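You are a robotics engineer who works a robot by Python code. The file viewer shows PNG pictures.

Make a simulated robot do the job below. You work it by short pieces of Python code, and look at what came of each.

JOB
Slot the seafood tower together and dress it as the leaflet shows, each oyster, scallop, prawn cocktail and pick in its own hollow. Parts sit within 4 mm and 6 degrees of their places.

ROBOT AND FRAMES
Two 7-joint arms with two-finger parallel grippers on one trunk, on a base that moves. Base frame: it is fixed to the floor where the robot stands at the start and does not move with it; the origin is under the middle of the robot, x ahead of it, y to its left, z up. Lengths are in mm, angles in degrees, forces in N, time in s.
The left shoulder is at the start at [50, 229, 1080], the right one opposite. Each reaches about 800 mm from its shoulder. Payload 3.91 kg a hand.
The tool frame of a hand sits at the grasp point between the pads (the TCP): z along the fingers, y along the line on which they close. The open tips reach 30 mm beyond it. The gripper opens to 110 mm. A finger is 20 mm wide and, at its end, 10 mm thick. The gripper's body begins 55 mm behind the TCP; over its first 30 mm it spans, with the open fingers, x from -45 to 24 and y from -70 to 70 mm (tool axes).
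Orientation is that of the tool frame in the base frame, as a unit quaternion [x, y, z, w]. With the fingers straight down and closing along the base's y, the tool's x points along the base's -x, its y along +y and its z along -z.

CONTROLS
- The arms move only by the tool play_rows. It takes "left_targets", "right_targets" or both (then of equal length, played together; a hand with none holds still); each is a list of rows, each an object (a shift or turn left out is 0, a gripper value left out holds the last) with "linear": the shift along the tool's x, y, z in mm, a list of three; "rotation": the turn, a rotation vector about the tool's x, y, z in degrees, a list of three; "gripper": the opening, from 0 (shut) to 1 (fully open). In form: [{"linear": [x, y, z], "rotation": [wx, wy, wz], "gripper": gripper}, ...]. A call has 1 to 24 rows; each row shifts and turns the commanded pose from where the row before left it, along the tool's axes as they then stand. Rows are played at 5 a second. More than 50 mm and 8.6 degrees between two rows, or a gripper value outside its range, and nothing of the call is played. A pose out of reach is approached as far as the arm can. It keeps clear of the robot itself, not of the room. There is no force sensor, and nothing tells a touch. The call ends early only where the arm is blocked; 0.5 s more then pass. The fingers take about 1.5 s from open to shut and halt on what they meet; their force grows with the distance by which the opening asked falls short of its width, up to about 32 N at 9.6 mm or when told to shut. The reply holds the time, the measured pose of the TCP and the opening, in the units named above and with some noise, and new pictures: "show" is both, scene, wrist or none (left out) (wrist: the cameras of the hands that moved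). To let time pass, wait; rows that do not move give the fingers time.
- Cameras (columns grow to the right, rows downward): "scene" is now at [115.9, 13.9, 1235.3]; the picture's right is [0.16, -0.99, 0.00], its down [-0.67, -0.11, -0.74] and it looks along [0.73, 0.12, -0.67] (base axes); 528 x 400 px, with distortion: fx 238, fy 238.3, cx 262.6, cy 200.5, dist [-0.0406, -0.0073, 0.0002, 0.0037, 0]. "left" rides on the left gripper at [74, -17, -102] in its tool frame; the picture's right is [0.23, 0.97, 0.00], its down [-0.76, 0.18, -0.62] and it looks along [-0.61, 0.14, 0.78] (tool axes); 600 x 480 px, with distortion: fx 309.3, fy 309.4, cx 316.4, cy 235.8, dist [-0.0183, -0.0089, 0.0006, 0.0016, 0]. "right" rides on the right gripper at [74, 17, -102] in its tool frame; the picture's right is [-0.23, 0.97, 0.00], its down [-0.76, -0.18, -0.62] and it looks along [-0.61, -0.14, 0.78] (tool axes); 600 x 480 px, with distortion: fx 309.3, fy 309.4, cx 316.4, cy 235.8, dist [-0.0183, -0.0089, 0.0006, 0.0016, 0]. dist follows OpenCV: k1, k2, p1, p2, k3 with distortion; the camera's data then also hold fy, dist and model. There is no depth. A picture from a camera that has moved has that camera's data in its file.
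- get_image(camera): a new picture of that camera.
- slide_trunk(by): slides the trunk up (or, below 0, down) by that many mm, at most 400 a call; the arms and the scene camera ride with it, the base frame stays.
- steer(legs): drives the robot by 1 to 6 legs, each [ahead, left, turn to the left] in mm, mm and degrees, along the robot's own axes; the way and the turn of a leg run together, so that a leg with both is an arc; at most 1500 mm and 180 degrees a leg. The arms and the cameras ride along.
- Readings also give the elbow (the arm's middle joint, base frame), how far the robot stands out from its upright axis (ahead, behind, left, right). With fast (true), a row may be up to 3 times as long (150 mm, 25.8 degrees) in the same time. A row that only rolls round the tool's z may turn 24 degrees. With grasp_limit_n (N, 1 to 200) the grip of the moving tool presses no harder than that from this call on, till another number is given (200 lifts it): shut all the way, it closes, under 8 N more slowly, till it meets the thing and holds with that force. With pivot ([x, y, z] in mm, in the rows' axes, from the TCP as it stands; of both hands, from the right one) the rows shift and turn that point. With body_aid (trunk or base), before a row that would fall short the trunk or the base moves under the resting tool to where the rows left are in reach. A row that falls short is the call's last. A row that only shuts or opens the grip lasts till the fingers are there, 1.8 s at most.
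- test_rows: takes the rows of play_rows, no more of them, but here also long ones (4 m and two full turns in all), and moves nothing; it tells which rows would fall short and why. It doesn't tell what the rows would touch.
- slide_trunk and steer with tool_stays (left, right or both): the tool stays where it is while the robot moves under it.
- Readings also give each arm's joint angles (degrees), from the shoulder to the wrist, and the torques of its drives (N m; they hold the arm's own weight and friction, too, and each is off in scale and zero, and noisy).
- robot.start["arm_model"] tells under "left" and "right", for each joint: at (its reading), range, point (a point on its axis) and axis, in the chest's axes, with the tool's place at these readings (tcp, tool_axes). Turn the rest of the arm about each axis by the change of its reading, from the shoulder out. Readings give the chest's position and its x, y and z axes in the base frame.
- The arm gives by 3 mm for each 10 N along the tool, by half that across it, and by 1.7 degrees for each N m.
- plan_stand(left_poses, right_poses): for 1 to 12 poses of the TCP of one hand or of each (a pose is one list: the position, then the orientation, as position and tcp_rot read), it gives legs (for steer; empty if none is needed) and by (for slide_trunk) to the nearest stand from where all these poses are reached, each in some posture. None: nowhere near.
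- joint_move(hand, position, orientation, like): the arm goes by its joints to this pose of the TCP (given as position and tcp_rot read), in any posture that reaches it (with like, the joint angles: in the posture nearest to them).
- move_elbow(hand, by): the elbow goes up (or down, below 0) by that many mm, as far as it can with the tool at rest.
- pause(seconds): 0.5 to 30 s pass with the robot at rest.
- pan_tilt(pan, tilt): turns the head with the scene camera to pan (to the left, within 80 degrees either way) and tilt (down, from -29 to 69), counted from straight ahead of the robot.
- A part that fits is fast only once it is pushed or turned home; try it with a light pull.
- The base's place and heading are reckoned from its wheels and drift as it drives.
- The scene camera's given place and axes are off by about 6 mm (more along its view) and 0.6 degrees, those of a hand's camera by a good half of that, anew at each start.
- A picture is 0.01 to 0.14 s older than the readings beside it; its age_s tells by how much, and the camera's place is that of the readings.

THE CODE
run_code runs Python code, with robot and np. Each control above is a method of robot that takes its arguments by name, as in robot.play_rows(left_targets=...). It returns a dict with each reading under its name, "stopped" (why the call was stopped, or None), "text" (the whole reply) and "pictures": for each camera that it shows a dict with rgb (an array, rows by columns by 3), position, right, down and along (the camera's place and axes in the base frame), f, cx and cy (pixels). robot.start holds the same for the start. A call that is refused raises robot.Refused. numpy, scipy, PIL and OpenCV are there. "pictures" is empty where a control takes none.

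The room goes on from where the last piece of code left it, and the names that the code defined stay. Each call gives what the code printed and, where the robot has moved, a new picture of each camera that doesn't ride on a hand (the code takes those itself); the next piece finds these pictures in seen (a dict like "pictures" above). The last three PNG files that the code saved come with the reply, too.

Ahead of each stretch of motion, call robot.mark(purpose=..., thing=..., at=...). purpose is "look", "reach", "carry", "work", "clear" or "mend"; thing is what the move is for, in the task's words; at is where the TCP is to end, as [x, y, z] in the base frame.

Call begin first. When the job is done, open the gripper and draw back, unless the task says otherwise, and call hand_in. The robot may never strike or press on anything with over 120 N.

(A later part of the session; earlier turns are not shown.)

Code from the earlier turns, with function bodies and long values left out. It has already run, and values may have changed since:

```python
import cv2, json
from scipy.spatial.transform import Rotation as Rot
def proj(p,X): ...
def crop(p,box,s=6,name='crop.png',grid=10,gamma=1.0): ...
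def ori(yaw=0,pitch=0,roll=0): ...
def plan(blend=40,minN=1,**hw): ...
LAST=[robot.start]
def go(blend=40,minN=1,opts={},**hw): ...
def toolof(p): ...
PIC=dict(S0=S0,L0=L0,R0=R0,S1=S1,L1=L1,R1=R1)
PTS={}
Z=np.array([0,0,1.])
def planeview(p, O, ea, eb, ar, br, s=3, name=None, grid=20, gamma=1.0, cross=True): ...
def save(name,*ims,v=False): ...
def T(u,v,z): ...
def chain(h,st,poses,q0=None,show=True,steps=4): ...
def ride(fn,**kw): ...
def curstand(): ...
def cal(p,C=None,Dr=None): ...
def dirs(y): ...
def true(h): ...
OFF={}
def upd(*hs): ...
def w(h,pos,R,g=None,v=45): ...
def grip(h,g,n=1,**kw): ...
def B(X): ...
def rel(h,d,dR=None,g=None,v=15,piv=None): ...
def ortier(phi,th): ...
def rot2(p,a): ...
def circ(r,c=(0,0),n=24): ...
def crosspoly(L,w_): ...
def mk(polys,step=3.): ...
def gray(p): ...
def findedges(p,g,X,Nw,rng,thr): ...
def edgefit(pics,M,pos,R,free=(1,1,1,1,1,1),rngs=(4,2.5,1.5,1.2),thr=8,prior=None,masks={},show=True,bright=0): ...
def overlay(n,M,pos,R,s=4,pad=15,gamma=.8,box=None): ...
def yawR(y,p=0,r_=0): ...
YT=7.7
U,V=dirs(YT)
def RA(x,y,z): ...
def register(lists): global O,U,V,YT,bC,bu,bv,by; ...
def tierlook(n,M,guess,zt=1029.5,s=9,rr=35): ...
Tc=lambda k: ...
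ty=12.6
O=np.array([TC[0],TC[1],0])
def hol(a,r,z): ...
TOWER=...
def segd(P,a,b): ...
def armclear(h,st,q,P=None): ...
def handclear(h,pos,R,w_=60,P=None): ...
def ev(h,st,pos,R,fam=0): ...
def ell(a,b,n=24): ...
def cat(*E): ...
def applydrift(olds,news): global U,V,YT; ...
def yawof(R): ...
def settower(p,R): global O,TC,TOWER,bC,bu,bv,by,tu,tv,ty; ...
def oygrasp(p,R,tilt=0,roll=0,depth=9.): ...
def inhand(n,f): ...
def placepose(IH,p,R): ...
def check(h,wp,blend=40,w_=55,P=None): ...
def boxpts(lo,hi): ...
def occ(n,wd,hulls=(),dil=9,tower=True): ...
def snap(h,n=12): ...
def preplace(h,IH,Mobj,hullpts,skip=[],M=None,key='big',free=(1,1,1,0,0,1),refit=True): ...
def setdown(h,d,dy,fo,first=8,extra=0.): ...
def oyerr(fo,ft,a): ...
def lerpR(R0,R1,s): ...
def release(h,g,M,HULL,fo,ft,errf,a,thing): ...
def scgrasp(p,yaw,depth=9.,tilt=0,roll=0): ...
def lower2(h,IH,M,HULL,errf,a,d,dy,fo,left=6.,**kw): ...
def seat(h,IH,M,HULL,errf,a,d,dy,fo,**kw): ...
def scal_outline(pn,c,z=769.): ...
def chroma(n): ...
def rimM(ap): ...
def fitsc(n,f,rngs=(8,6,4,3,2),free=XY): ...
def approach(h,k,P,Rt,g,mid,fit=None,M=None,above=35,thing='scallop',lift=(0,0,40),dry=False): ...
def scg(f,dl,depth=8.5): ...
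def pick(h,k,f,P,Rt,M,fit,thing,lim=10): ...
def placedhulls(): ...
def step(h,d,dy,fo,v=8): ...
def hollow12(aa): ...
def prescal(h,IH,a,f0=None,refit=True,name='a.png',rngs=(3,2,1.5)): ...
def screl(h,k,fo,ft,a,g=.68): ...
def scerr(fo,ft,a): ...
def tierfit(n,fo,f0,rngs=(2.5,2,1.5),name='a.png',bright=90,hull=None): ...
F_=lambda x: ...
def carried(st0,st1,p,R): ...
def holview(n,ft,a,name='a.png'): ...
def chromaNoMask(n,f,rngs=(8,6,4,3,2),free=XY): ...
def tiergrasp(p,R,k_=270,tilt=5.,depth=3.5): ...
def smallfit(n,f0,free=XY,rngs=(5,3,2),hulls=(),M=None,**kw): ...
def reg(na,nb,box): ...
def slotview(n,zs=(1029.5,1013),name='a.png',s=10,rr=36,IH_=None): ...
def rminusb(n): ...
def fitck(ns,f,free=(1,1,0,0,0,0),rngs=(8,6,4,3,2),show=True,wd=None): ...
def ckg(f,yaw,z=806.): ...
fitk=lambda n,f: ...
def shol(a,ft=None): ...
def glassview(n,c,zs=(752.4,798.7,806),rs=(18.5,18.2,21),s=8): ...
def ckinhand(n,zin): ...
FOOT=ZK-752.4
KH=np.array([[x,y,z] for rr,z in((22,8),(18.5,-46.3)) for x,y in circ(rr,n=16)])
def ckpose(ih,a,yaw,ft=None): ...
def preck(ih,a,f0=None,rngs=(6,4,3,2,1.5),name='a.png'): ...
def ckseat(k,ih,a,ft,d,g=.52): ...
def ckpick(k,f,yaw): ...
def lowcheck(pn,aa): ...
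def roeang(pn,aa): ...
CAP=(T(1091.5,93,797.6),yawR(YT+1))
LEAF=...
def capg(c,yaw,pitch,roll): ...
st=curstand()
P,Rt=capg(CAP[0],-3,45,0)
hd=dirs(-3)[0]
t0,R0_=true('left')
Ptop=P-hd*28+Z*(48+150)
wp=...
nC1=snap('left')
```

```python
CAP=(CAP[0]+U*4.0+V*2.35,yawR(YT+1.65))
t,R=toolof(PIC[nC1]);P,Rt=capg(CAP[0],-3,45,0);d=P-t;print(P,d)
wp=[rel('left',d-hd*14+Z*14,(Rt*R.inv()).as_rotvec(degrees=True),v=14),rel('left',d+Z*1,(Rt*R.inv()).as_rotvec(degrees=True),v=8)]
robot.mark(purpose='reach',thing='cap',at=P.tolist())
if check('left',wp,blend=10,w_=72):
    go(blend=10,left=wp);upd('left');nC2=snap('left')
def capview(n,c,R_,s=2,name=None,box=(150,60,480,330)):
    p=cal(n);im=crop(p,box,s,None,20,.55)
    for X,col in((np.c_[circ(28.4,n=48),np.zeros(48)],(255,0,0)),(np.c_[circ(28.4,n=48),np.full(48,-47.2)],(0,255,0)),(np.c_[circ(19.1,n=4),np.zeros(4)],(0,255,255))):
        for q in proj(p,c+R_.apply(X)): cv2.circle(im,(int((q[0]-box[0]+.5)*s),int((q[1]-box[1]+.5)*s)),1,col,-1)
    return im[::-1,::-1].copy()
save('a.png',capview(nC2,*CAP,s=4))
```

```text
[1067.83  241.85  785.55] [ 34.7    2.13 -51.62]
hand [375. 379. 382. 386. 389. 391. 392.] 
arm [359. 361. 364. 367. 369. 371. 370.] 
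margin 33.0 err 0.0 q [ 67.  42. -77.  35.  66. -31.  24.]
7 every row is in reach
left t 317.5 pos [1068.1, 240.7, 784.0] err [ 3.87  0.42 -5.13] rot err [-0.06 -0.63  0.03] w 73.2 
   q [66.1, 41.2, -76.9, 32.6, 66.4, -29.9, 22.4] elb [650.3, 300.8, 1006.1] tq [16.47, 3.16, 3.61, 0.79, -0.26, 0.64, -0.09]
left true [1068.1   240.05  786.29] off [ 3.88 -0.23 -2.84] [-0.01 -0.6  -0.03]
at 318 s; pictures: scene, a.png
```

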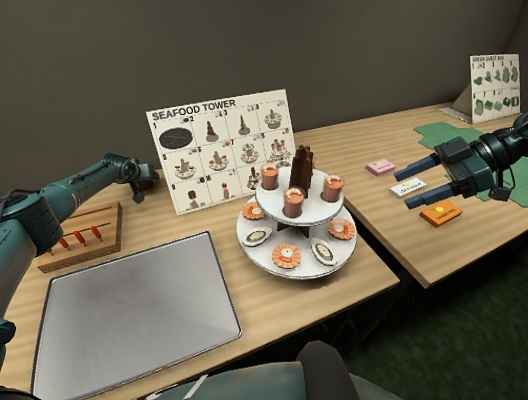

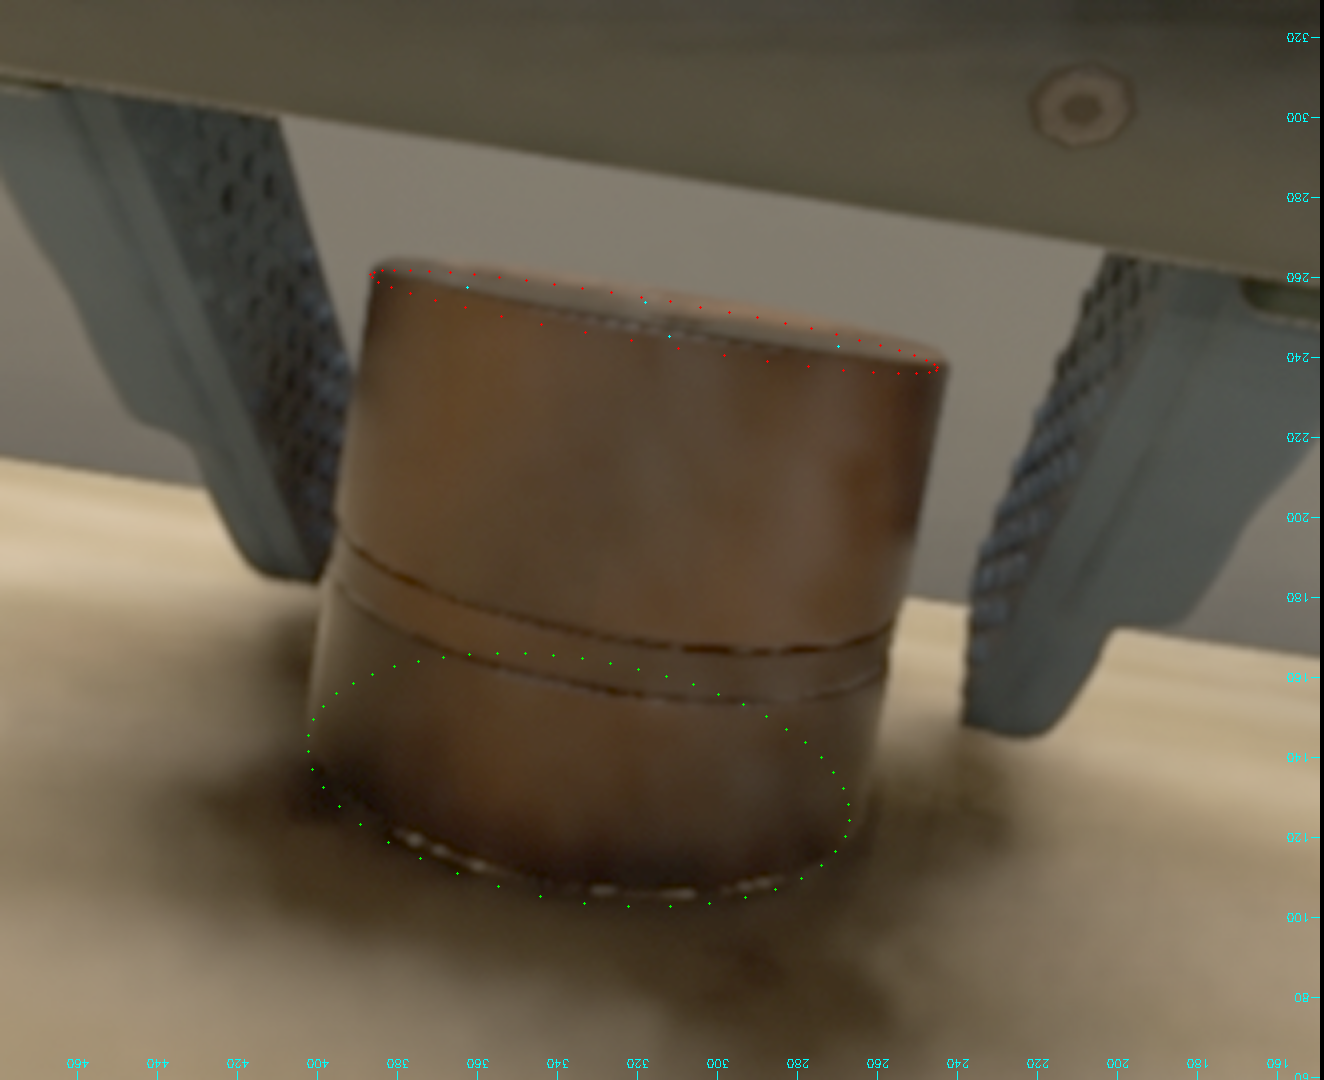

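```python
grip('left',0,grasp_limit_n=25);nC3=snap('left')
def sideview(n,c,zr=(-60,20),rr=45,s=10,off=0.,gamma=.55,grid=10):
    p=cal(n);hd_=c-p['position'];hd_[2]=0;hd_/=np.linalg.norm(hd_);rt=np.cross(hd_,Z)
    return planeview(p,c+hd_*off,rt,Z,(-rr,rr),zr,s=s,grid=grid,gamma=gamma),hd_,rt
t,R=toolof(PIC[nC3]);print(t)
a1,h1,r1=sideview(nC2,CAP[0],s=8);a2,h2,r2=sideview(nC3,CAP[0],s=8);a3,_,_=sideview(nC2,CAP[0],s=8,off=-28.4);a4,_,_=sideview(nC3,CAP[0],s=8,off=-28.4)
save('a.png',np.vstack([np.hstack([a1,a2]),np.hstack([a3,a4])]));print(h2,r2,cal(nC3)['position'])
print(reg(nC2,nC3,(280,170,360,230)))
```

```text
left t 318.5 pos [1068.2, 240.8, 784.5] err [ 3.97  0.52 -4.63] rot err [-0.12 -0.63 -0.12] w 58.2 
   q [66.1, 41.1, -76.8, 32.5, 66.5, -29.8, 22.2] elb [650.3, 300.8, 1006.1] tq [14.84, 2.0, 3.46, 0.26, 0.02, 0.26, -0.17]
[1068.12  240.14  786.67]
[1.   0.09 0.  ] [ 0.09 -1.    0.  ] [948.16 230.8  807.43]
[-2.18 -2.23]
at 319 s; pictures: scene, a.png
```

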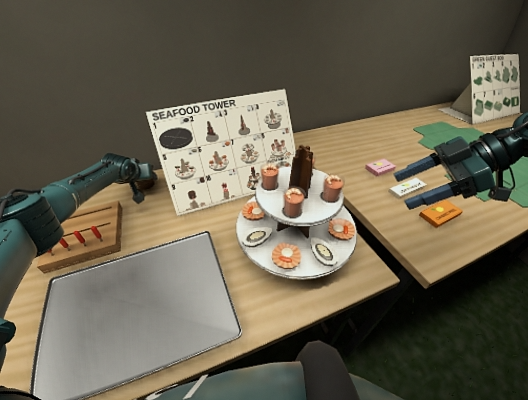

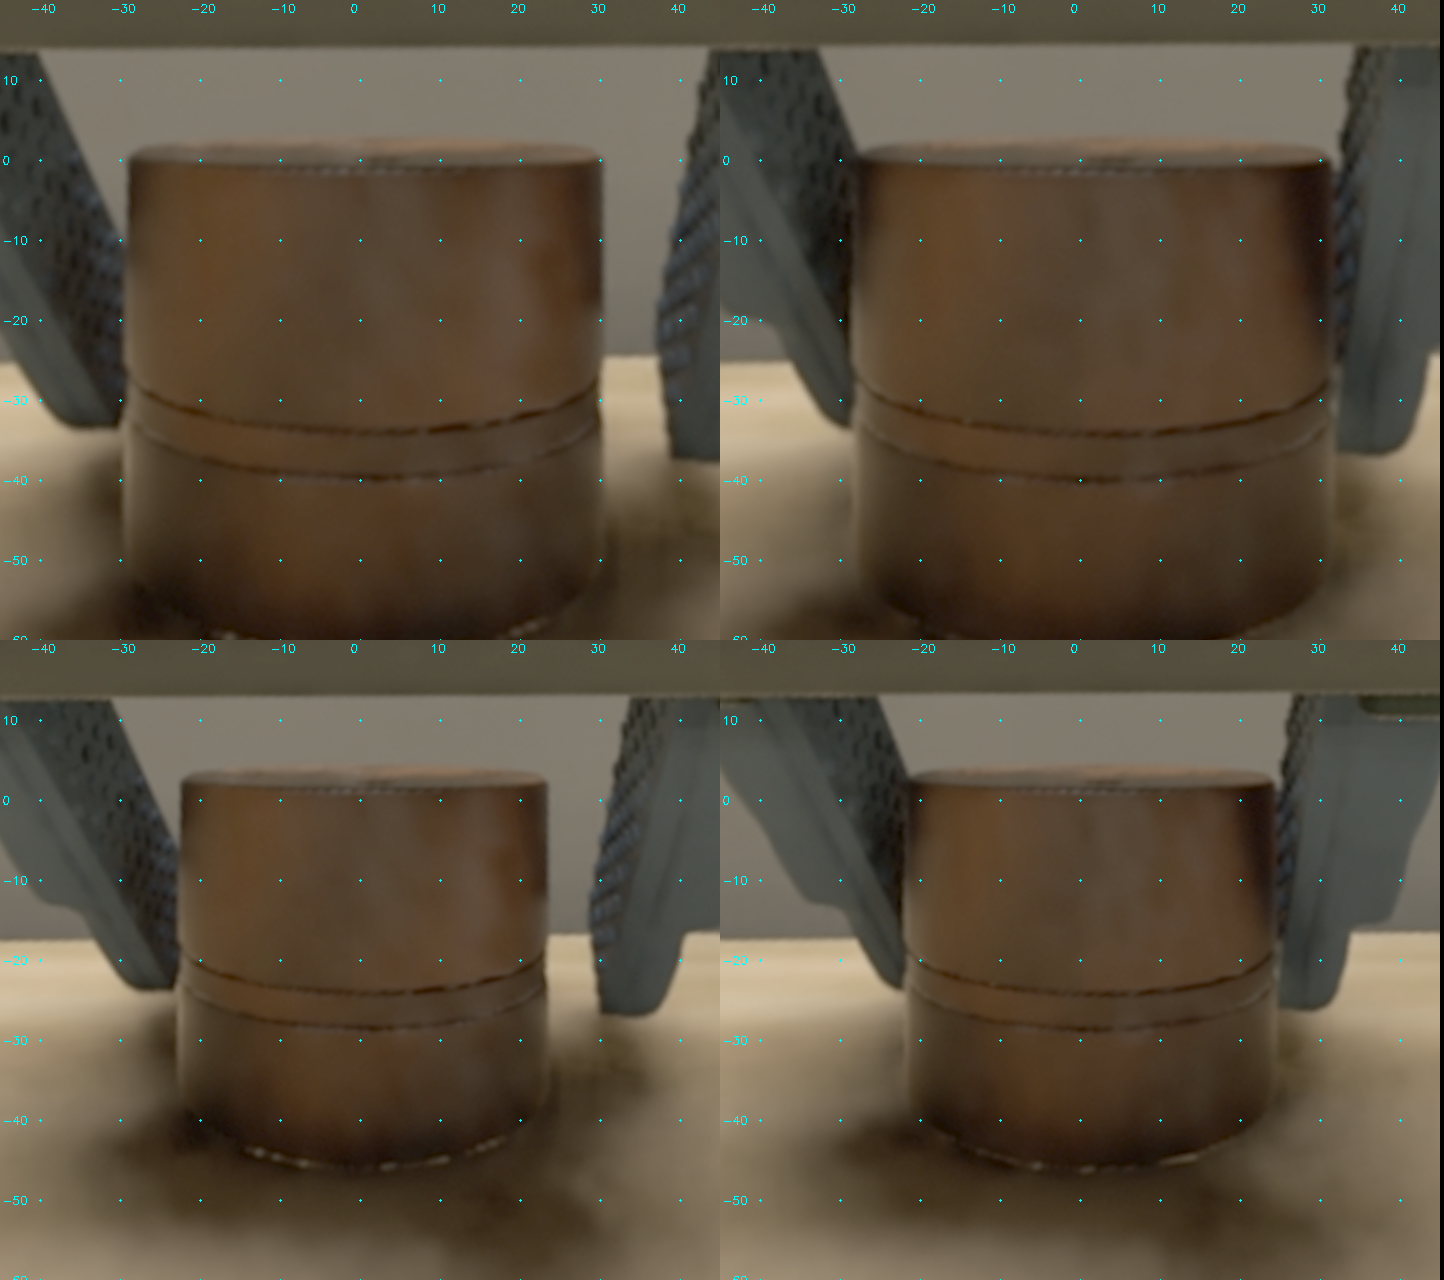

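```python
fcap=(CAP[0]+r2*1.6+Z*1.0,yawR(YT+.65));IHc=inhand(nC3,fcap);print(IHc[0],IHc[1].as_euler('ZYX',degrees=True))
settower(np.array([708.6,-173.6,817.8]),yawR(13.3));HC=47.3
Pp,Rp=placepose(IHc,O+Z*(1013+HC),yawR(ty-45));print(Pp)
robot.mark(purpose='carry',thing='cap',at=Pp.tolist())
ride(robot.slide_trunk,by=150)
t0,R0_=true('left');OFF['left']=(np.array([5.,2.,-5.]),Rot.from_rotvec([-.1,-.4,0],degrees=True))
wp=[w('left',[900,225,1040],lerpR(R0_,Rp,.15)),w('left',[735,-30,1110],lerpR(R0_,Rp,.8)),w('left',Pp+[0,12,52],Rp,None,25),w('left',Pp+Z*42,Rp,None,15)]
print([round(handclear('left',p,R,60,LEAF)) for p,R,g in plan(60,left=wp)[0]['left'][1]])
if check('left',wp,w_=58,blend=60):
    go(blend=60,left=wp);upd('left')
    nL=snap('left');nR=snap('right');t,R=toolof(PIC[nL]);cc=t+R.apply(IHc[0]);print('cap top',cc,(R*IHc[1]).as_euler('ZYX',degrees=True))
    a1,h1,r1=sideview(nL,np.r_[cc[:2],1029.5],zr=(-50,85),s=7);a2,h2,r2=sideview(nR,np.r_[cc[:2],1029.5],zr=(-50,85),s=7);save('a.png',a1,a2);print(h1,r1,h2,r2)
```

```text
[-11.85   0.11  -4.98] [ 164.    -44.16 -168.72]
[ 705.02 -170.41 1048.37]
left t 320.8 pos [1067.9, 240.4, 933.8] err [ 3.97  0.52 -4.63] rot err [-0.01 -0.52 -0.08] w 58.2 
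   q [66.5, 41.4, -78.1, 33.1, 66.8, -29.8, 23.1] elb [649.2, 299.6, 1157.3] tq [17.13, 3.17, 3.96, 0.64, -0.15, 0.66, -0.11]
right t 320.8 pos [615.8, -377.1, 1121.4] err [10.74  5.65  2.91] rot err [ 0.31 -0.48  0.76] w 75.0 
   q [95.0, 55.0, -98.8, 81.5, -38.5, 67.6, 104.6] elb [256.8, -503.9, 1264.7] tq [12.41, 0.6, 8.5, 0.6, 0.74, -0.04, 0.18]
[223.7, 29.4, -23.9] [226.0, 30.3, 1249.6] [-473.0, 30.0]
[35, 40, 42, 74, 111, 141, 154, 174, 201, 230, 257, 278, 288, 296, 302, 309, 315, 314, 313]
hand [389. 376. 367. 361. 345. 314. 279. 244. 204. 164. 130.  97.  80.  64.  55.  52.  50.  46.  41.] 
arm [383. 373. 367. 365. 356. 342. 323. 306. 291. 278. 267. 254. 244. 233. 222. 212. 203. 194. 189.] 
margin 18.0 err 0.0 q [ 79.  26. -81. 110.  41. -77.  66.]
19 every row is in reach
left t 325.1 pos [703.1, -173.8, 1091.0] err [ 3.08 -1.39 -4.37] rot err [-0.23 -0.3   0.2 ] w 58.2 
   q [76.9, 25.6, -80.8, 109.6, 39.2, -76.7, 65.9] elb [671.3, 212.7, 1188.7] tq [14.37, -0.58, 7.22, 1.39, -0.76, 0.34, -0.14]
left true [ 704.63 -172.29 1091.72] off [ 4.61  0.12 -3.65] [-0.34 -0.42  0.2 ]
cap top [ 708.22 -175.42 1103.66] [-31.5   -0.15  -0.2 ]
[ 0.81 -0.58  0.  ] [-0.58 -0.81  0.  ] [0.45 0.9  0.  ] [ 0.9  -0.45  0.  ]
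at 325 s; pictures: scene, a.png
```

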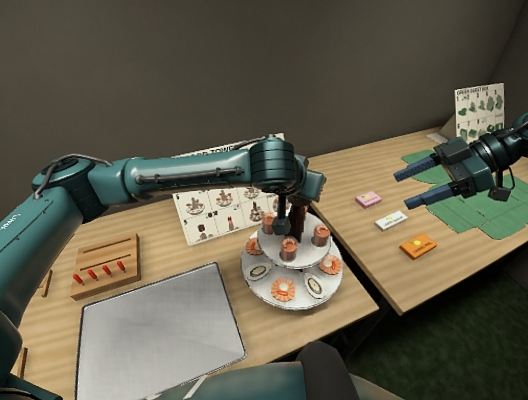

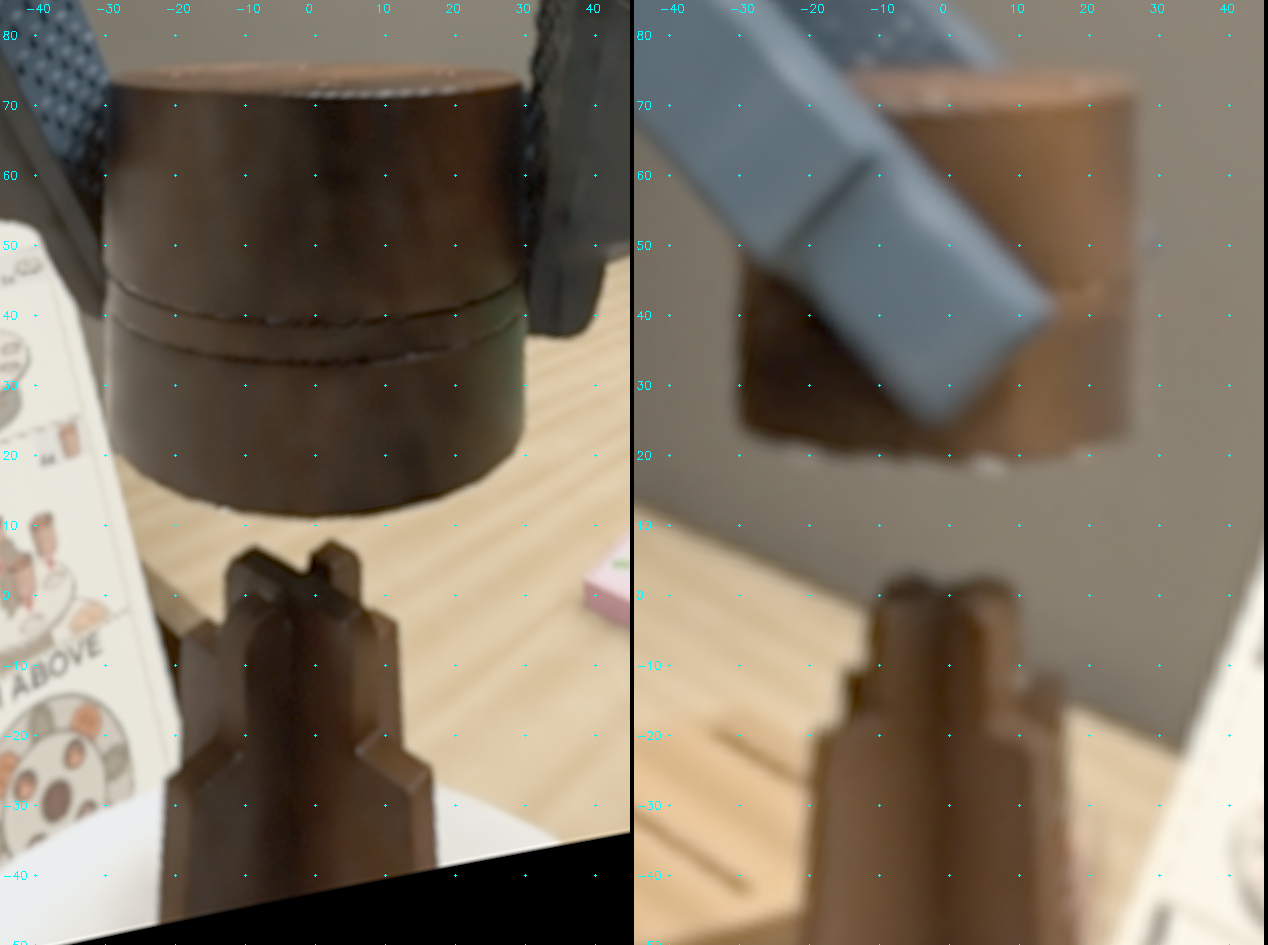

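```python
def wire(c,yaw):
    E=[]
    for aa in(0,90):
        a_,b_=dirs(yaw+aa)
        for k in(-2.5,2.5):
            pr=[(-28.2,922.8),(-22,1013),(-12.5,1013),(-12.5,1026),(-10.5,1029.5),(10.5,1029.5),(12.5,1026),(12.5,1013),(22,1013),(28.2,922.8)]
            Pts=[np.r_[c[:2],0]+a_*x+b_*k+Z*z for x,z in pr];E+=list(zip(Pts[:-1],Pts[1:]))
    return E
def capside(ns,cc,ctower,zr=(-55,65),s=7,name='a.png'):
    ims=[]
    for n in ns:
        c0=np.r_[cc[:2],1029.5];im,h_,r_=sideview(n,c0,zr=zr,s=s,rr=42);p=cal(n)
        def tov(X):
            dv=X-p['position'];k=((c0-p['position'])@h_)/(dv@h_);Q=p['position']+dv*k-c0;return (int(round((Q@r_+42)*s)),int(round((zr[1]-Q[2])*s)))
        for A_,B_ in wire(ctower,ty):
            for u_ in np.linspace(0,1,max(2,int(np.linalg.norm(A_-B_)/3))): cv2.circle(im,tov(A_+(B_-A_)*u_),1,(0,255,0),-1)
        for z in(0,-HC):
            for x,y in circ(29.3,n=40): cv2.circle(im,tov(cc+[x,y,z]),1,(255,0,0),-1)
        ims.append(im);print(n,'right =',r_.round(2))
    save(name,*ims)
go(blend=3,left=[rel('left',[1.7,1.9,-20.5],[.15,.2,-.2],v=8,piv=cc-t)]);upd('left')
nL=snap('left');nR=snap('right');t,R=toolof(PIC[nL]);cc=t+R.apply(IHc[0]);print('cap top',cc,(R*IHc[1]).as_euler('ZYX',degrees=True))
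capside([nL,nR],cc,cc,s=9)
```

```text
left t 326.2 pos [703.2, -171.5, 1068.7] err [ 1.51 -1.04 -6.19] rot err [-0.46 -0.58  0.51] w 58.2 
   q [74.5, 26.1, -82.1, 109.4, 36.3, -75.0, 66.5] elb [668.0, 215.9, 1178.4] tq [13.83, -0.46, 7.27, 1.49, -0.86, 0.4, -0.16]
left true [ 704.67 -170.6  1070.73] off [ 2.97 -0.14 -4.16] [-0.57 -0.69  0.41]
cap top [ 708.24 -173.71 1082.69] [-31.49  -0.24  -0.22]
L162 right = [-0.58 -0.81  0.  ]
R163 right = [ 0.9  -0.44  0.  ]
at 326 s; pictures: scene, a.png
```

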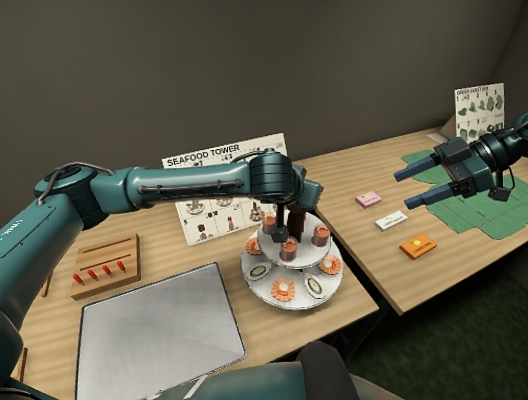

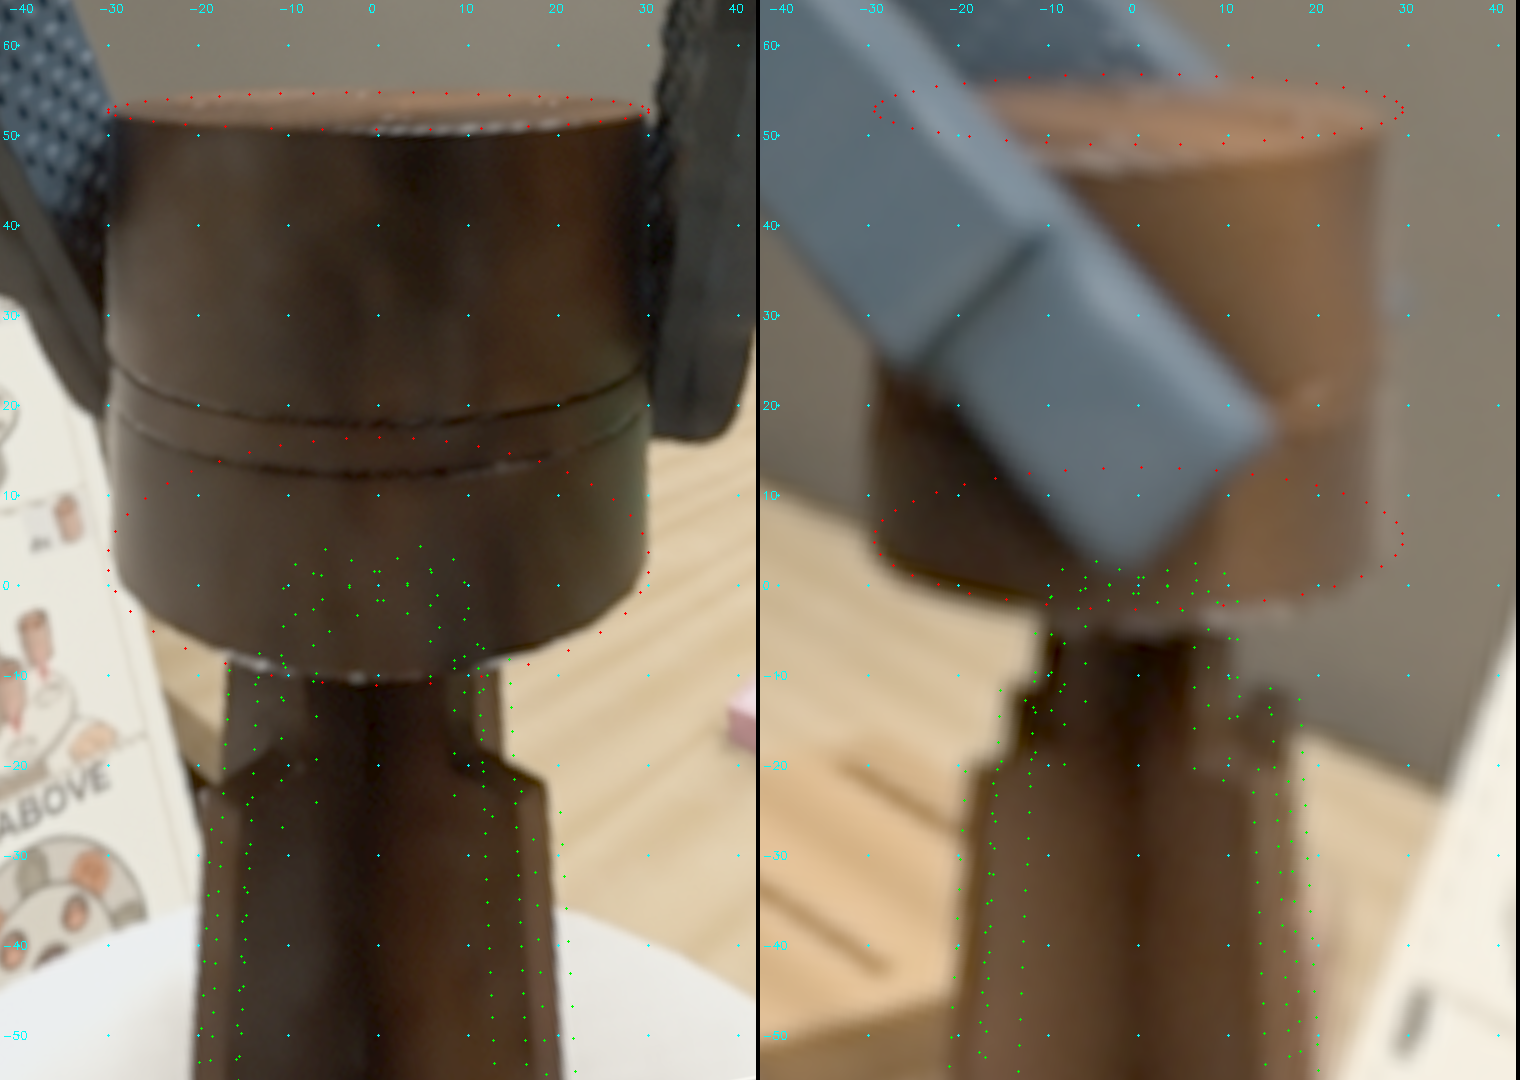

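```python
z0=LAST[0]['left_position'][2]
go(blend=1,left=[rel('left',[1.2,.3,-3],v=3),rel('left',[1.2,.3,-13],v=4)]);upd('left');print('went',z0-LAST[0]['left_position'][2])
nL=snap('left');nR=snap('right');t,R=toolof(PIC[nL]);cc=t+R.apply(IHc[0]);print('cap top',cc,(R*IHc[1]).as_euler('ZYX',degrees=True))
capside([nL,nR],cc,cc,s=9,zr=(-55,55))
```

```text
left t 327.4 pos [705.7, -172.3, 1056.8] err [ 2.81 -2.14 -5.09] rot err [-0.46 -0.58  0.51] w 58.2 
   q [73.2, 26.1, -82.7, 108.6, 34.8, -73.8, 66.6] elb [664.9, 215.2, 1171.3] tq [13.99, -0.61, 7.29, 1.18, -0.83, 0.42, -0.16]
left true [ 706.53 -170.98 1057.56] off [ 3.63 -0.82 -4.33] [-0.45 -0.62  0.39]
went 11.900000000000091
cap top [ 710.11 -174.12 1069.5 ] [-31.51  -0.12  -0.16]
L164 right = [-0.58 -0.81  0.  ]
R165 right = [ 0.89 -0.45  0.  ]
at 327 s; pictures: scene, a.png
```

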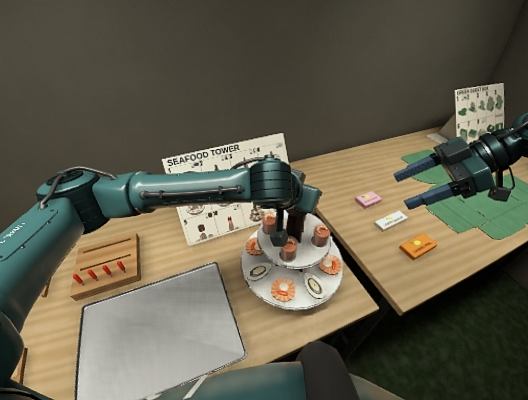

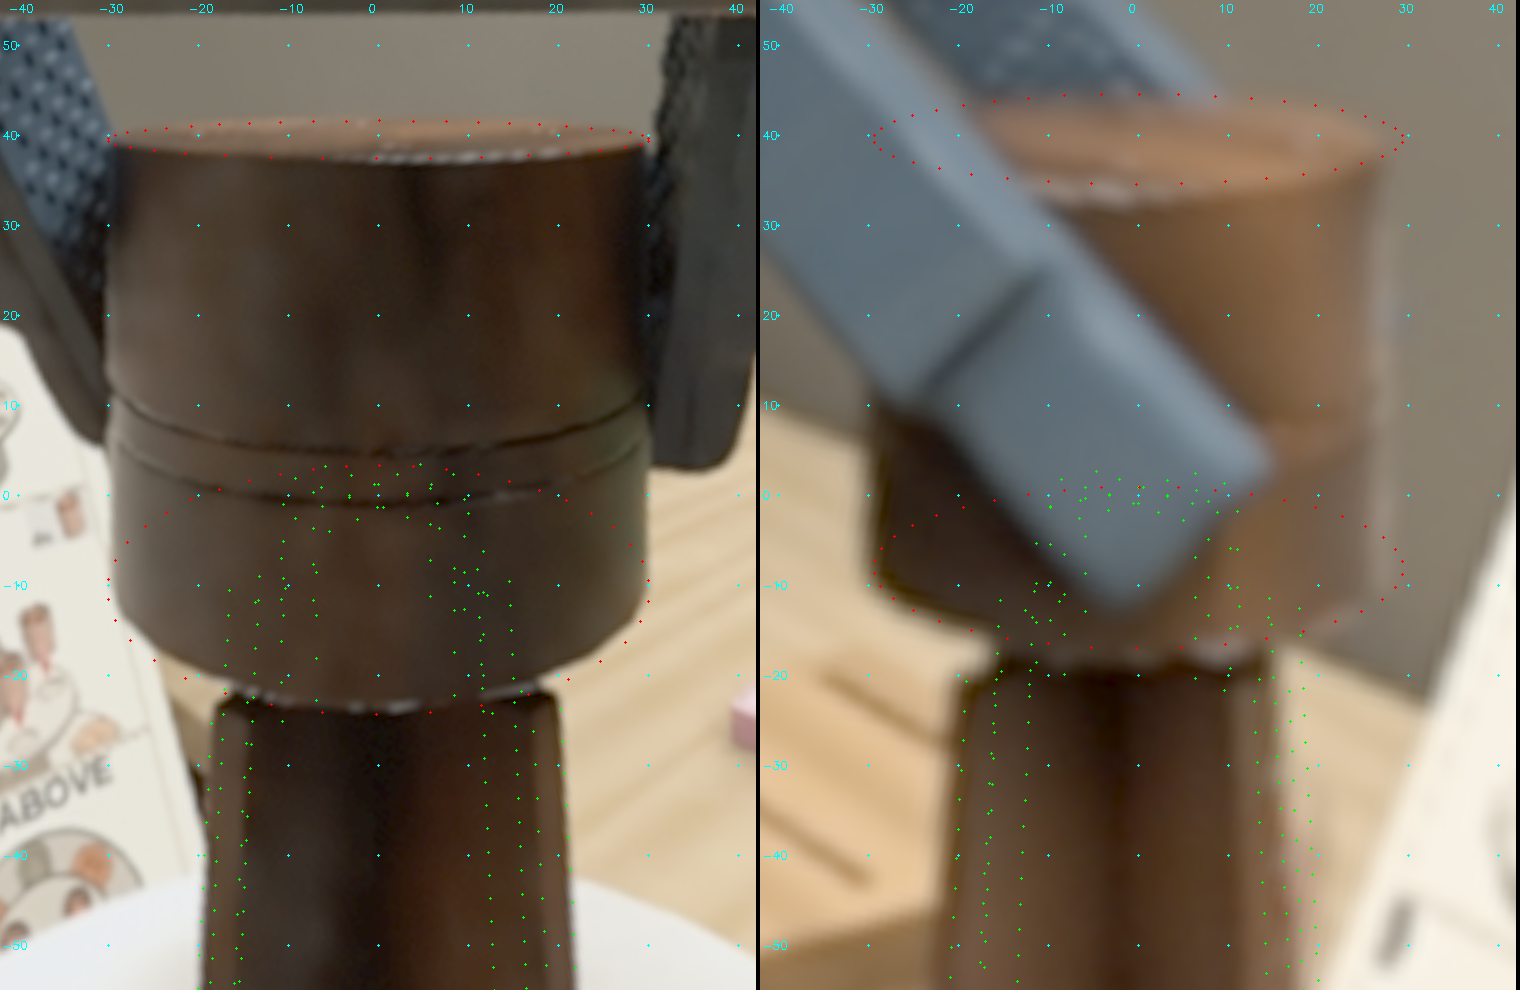

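```python
z0=LAST[0]['left_position'][2]
go(left=[rel('left',[-.6,0,-12],v=4)]);upd('left');print('went',z0-LAST[0]['left_position'][2])
nL=snap('left');nR=snap('right');t,R=toolof(PIC[nL]);cc=t+R.apply(IHc[0]);print('cap top',cc,(R*IHc[1]).as_euler('ZYX',degrees=True))
capside([nL,nR],cc,cc,s=9,zr=(-55,50))
```

```text
left t 328.5 pos [706.6, -171.3, 1050.7] err [ 4.31 -1.14  0.81] rot err [-0.47 -0.85  0.31] w 58.2 
   q [73.4, 26.3, -84.1, 108.3, 34.3, -72.6, 67.3] elb [663.7, 217.6, 1170.6] tq [8.6, 0.01, 2.91, -0.15, 0.23, -0.25, -0.13]
left true [ 706.7  -170.22 1052.42] off [ 4.4  -0.06  2.53] [-0.52 -1.    0.27]
went 6.099999999999909
cap top [ 710.19 -173.35 1064.39] [-31.63  -0.48  -0.02]
L166 right = [-0.58 -0.81  0.  ]
R167 right = [ 0.89 -0.45  0.  ]
at 329 s; pictures: scene, a.png
```

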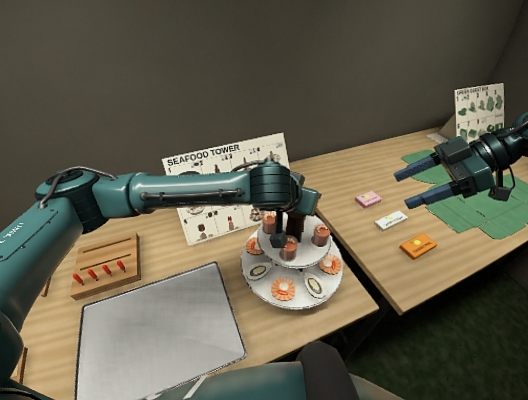

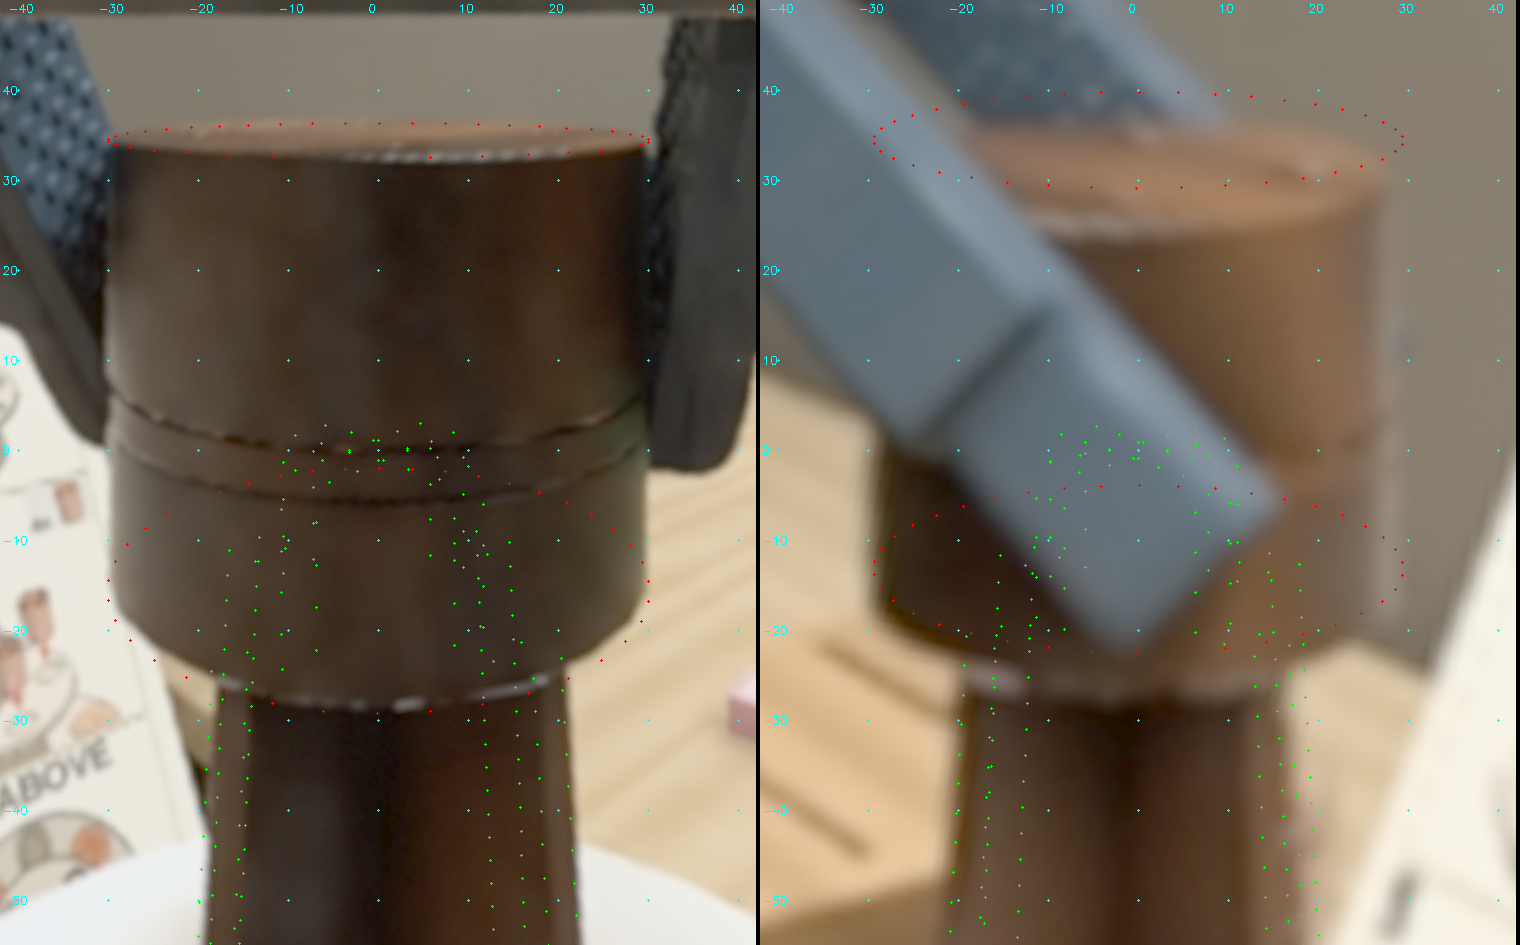

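```python
print([k for k in PIC if k[0]=='R' and int(k[1:])>150])
ims=[]
for n in('R154' if 'R154' in PIC else [k for k in PIC if k[0]=='R' and int(k[1:])>150][0],'R161','R165',nR):
    im,h_,r_=sideview(n,np.r_[709.5,-173.5,1013],zr=(-125,65),s=5,rr=40,gamma=.6);ims.append(im)
save('a.png',*ims)
```

```text
['R154', 'R161', 'R163', 'R165', 'R167']
at 329 s; pictures: a.png
```

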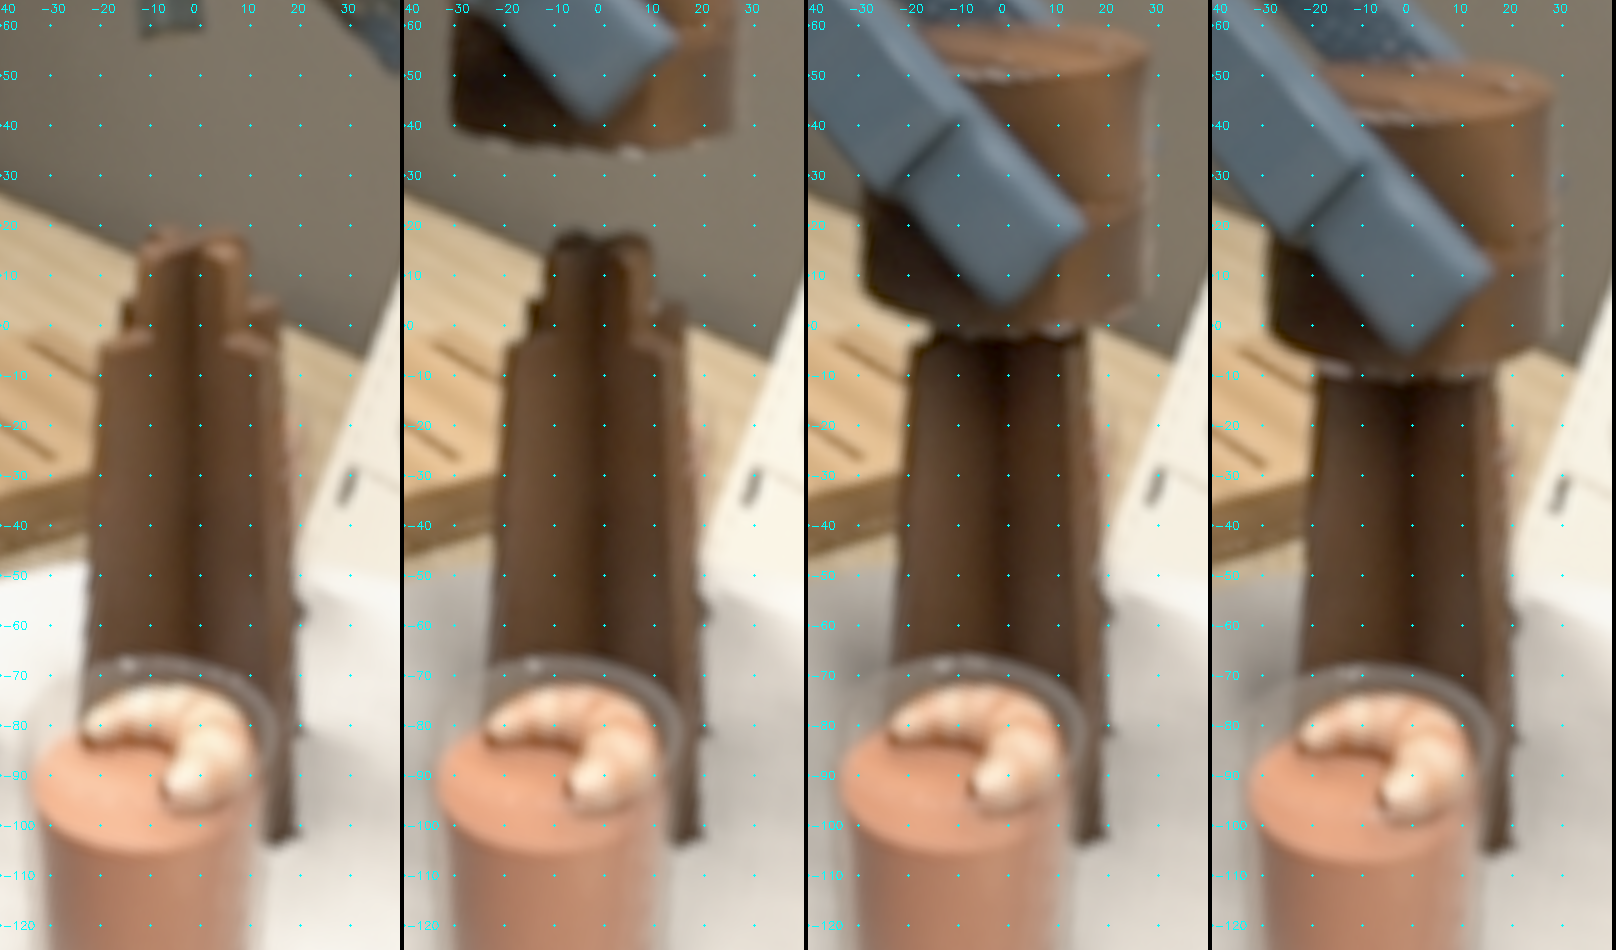

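```python
robot.mark(purpose='clear',thing='cap',at=(true('left')[0]).tolist())
go(minN=3,left=[rel('left',[0,0,4.5],g=.66,v=2)]);upd('left')
nR=snap('right');im,h_,r_=sideview(nR,np.r_[709.5,-173.5,1013],zr=(-110,65),s=5,rr=40,gamma=.6);save('a.png',im)
CT=np.array([709.3,-173.5,1060.5]);CY=-31.6
TOWER0=TOWER.copy()
def chole(i,c=None,y=None): return (CT if c is None else c)+dirs((CY if y is None else y)+90*i)[0]*19.1
st=curstand()
for pitch in(0,8):
    Rt=ori(-31.6,pitch);print('pitch',pitch)
    chain('left',st,[('p4',PTS['pt4']+Z*10,Rt),('up',PTS['pt4']+Z*90,Rt),('mid',np.array([740,50,1080]),Rt)]+[('h%d'%i,chole(i)+Z*z,Rt) for i,z in((0,100),(0,60),(2,100),(3,100))],steps=5)
print(robot.start['arm_model']['left']['range'])
```

```text
left t 330.3 pos [705.6, -170.0, 1050.0] err [ 3.31  0.16 -4.39] rot err [-0.29 -0.26  0.4 ] w 73.0 
   q [73.4, 26.5, -83.9, 108.4, 34.9, -72.8, 67.1] elb [664.3, 218.4, 1171.8] tq [14.26, -0.44, 6.81, 1.5, -0.64, 0.22, -0.14]
left true [ 707.04 -168.9  1049.14] off [ 4.75  1.26 -5.25] [-0.21 -0.28  0.34]
pitch 0
p4         err   0.0 margin   52 q [ 50.  69. -77.  76.  82. -63.  -0.] elbow(chest) [151. 512. -79.]
up         err   0.0 margin   41 q [ 52.  75. -69.  86.  82. -74.   2.] elbow(chest) [130. 524. -53.]
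mid        err   0.0 margin   23 q [ 92.  50. -89. 103.  92. -92.  45.] elbow(chest) [265. 453.   9.]
h0         err   0.0 margin   20 q [103.   5. -93.  59. 103. -95.  47.] elbow(chest) [352. 238.  70.]
h0         err   0.0 margin   23 q [ 99.   6. -93.  62.  99. -92.  48.] elbow(chest) [357. 243.  47.]
h2         err   0.0 margin   22 q [105.  11. -94.  73. 105. -93.  54.] elbow(chest) [348. 267.  80.]
h3         err   0.0 margin   21 q [104.   5. -94.  64. 104. -94.  52.] elbow(chest) [351. 237.  75.]
pitch 8
p4         err   0.0 margin   62 q [ 47.  73. -77.  82.  82. -52.   1.] elbow(chest) [131. 521. -70.]
up         err   0.0 margin   51 q [ 47.  80. -66.  91.  82. -64.   3.] elbow(chest) [108. 531. -43.]
mid        err   0.0 margin   25 q [ 87.  53. -83. 109.  84. -90.  48.] elbow(chest) [251. 466.  -8.]
h0         err   0.0 margin   25 q [103.   9. -92.  69.  96. -90.  52.] elbow(chest) [351. 260.  71.]
h0         err   0.0 margin   28 q [ 99.  10. -93.  72.  92. -87.  54.] elbow(chest) [355. 264.  48.]
h2         err   0.0 margin   27 q [106.  14. -94.  81.  98. -88.  60.] elbow(chest) [345. 284.  81.]
h3         err   0.0 margin   26 q [105.   9. -93.  74.  98. -89.  57.] elbow(chest) [350. 256.  77.]
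[[-66.0, 170.0], [-23.0, 147.0], [-147.0, 147.0], [2.0, 144.0], [-164.0, 164.0], [-115.0, 115.0], [-172.0, 172.0]]
at 330 s; pictures: scene, a.png
```

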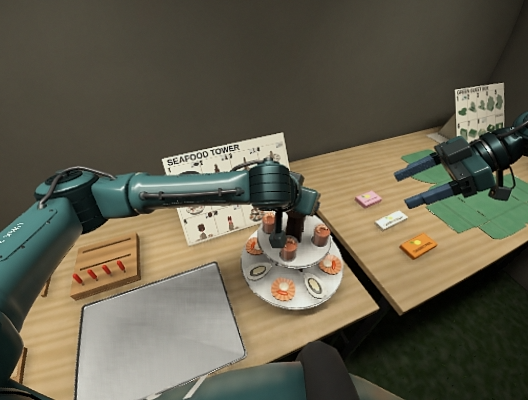

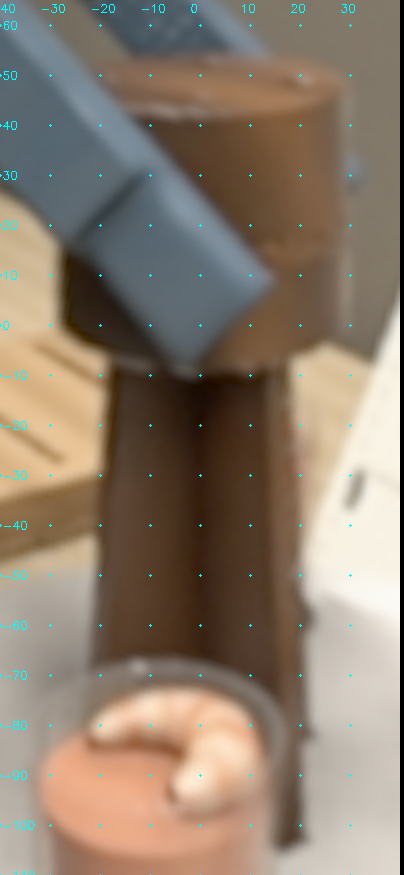

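```python
TOWER=np.vstack([TOWER0]+[shol(aa)+Z*(FOOT-3.5)+KH for aa in(45,135,225,315)])
Rt=ori(-31.6);P=PTS['pt4']*[1,1,0]+Z*846
t0,R0_=true('left');OFF['left']=(np.array([6.,2.,-6.]),Rot.from_rotvec([-.1,-.4,0],degrees=True))
wp=[rel('left',-R0_.apply(Z)*62+Z*8,v=25),w('left',[715,30,1075],lerpR(R0_,Rt,.45),.3),w('left',P+[-10,-40,100],lerpR(R0_,Rt,.95),.24),w('left',P+Z*42,Rt,.24,v=25)]
robot.mark(purpose='reach',thing='pick',at=P.tolist())
CAPP=np.array([np.r_[CT[:2]+q,z] for q in circ(29.4,n=24) for z in(1015,1030,1045,1060)])
print([round(handclear('left',p,R,g*110,CAPP)) for p,R,g in plan(30,left=wp)[0]['left'][1]])
if check('left',wp,w_=72,blend=30):
    go(blend=30,left=wp);upd('left');nP0=snap('left');nRcap=snap('right');nScap=snap('scene')
    save('a.png',cv2.resize(PIC[nP0]['rgb'][:330],None,fx=2.5,fy=2.5,interpolation=cv2.INTER_CUBIC))
    im,h_,r_=sideview(nRcap,np.r_[709.5,-173.5,1013],zr=(-30,65),s=7,rr=40,gamma=.6)
    save('b.png',im,planeview(cal(nRcap),CT,[0,-1,0],[1,0,0],(-40,40),(-40,40),s=7,grid=10,gamma=.7),planeview(cal(nScap),CT,[0,-1,0],[1,0,0],(-40,40),(-40,40),s=7,grid=10,gamma=.7))
```

```text
[4, 8, 23, 30, 53, 95, 140, 180, 210, 243, 279, 316, 353, 376, 390, 401, 407]
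hand [ 27.  39.  56.  66.  78. 107. 119. 135. 161. 194. 230. 270. 304. 323. 337. 348. 354.] 
arm [171. 195. 218. 237. 252. 269. 285. 293. 296. 302. 311. 324. 339. 347. 352. 356. 358.] 
margin 18.0 err 0.0 q [ 61.  75. -84.  84.  85. -67.   3.]
17 every row is in reach
left t 334.1 pos [808.3, 312.5, 889.1] err [ 4.77 -0.77 -4.9 ] rot err [-0.21 -0.37  0.17] w 26.6 
   q [59.8, 73.8, -83.9, 82.7, 84.5, -66.1, 2.2] elb [566.7, 448.2, 1202.1] tq [8.83, 4.45, 6.17, 0.3, 0.01, -0.12, -0.13]
left true [808.74 312.5  889.44] off [ 5.21 -0.77 -4.56] [-0.3  -0.6   0.23]
at 334 s; pictures: scene, a.png, b.png
```

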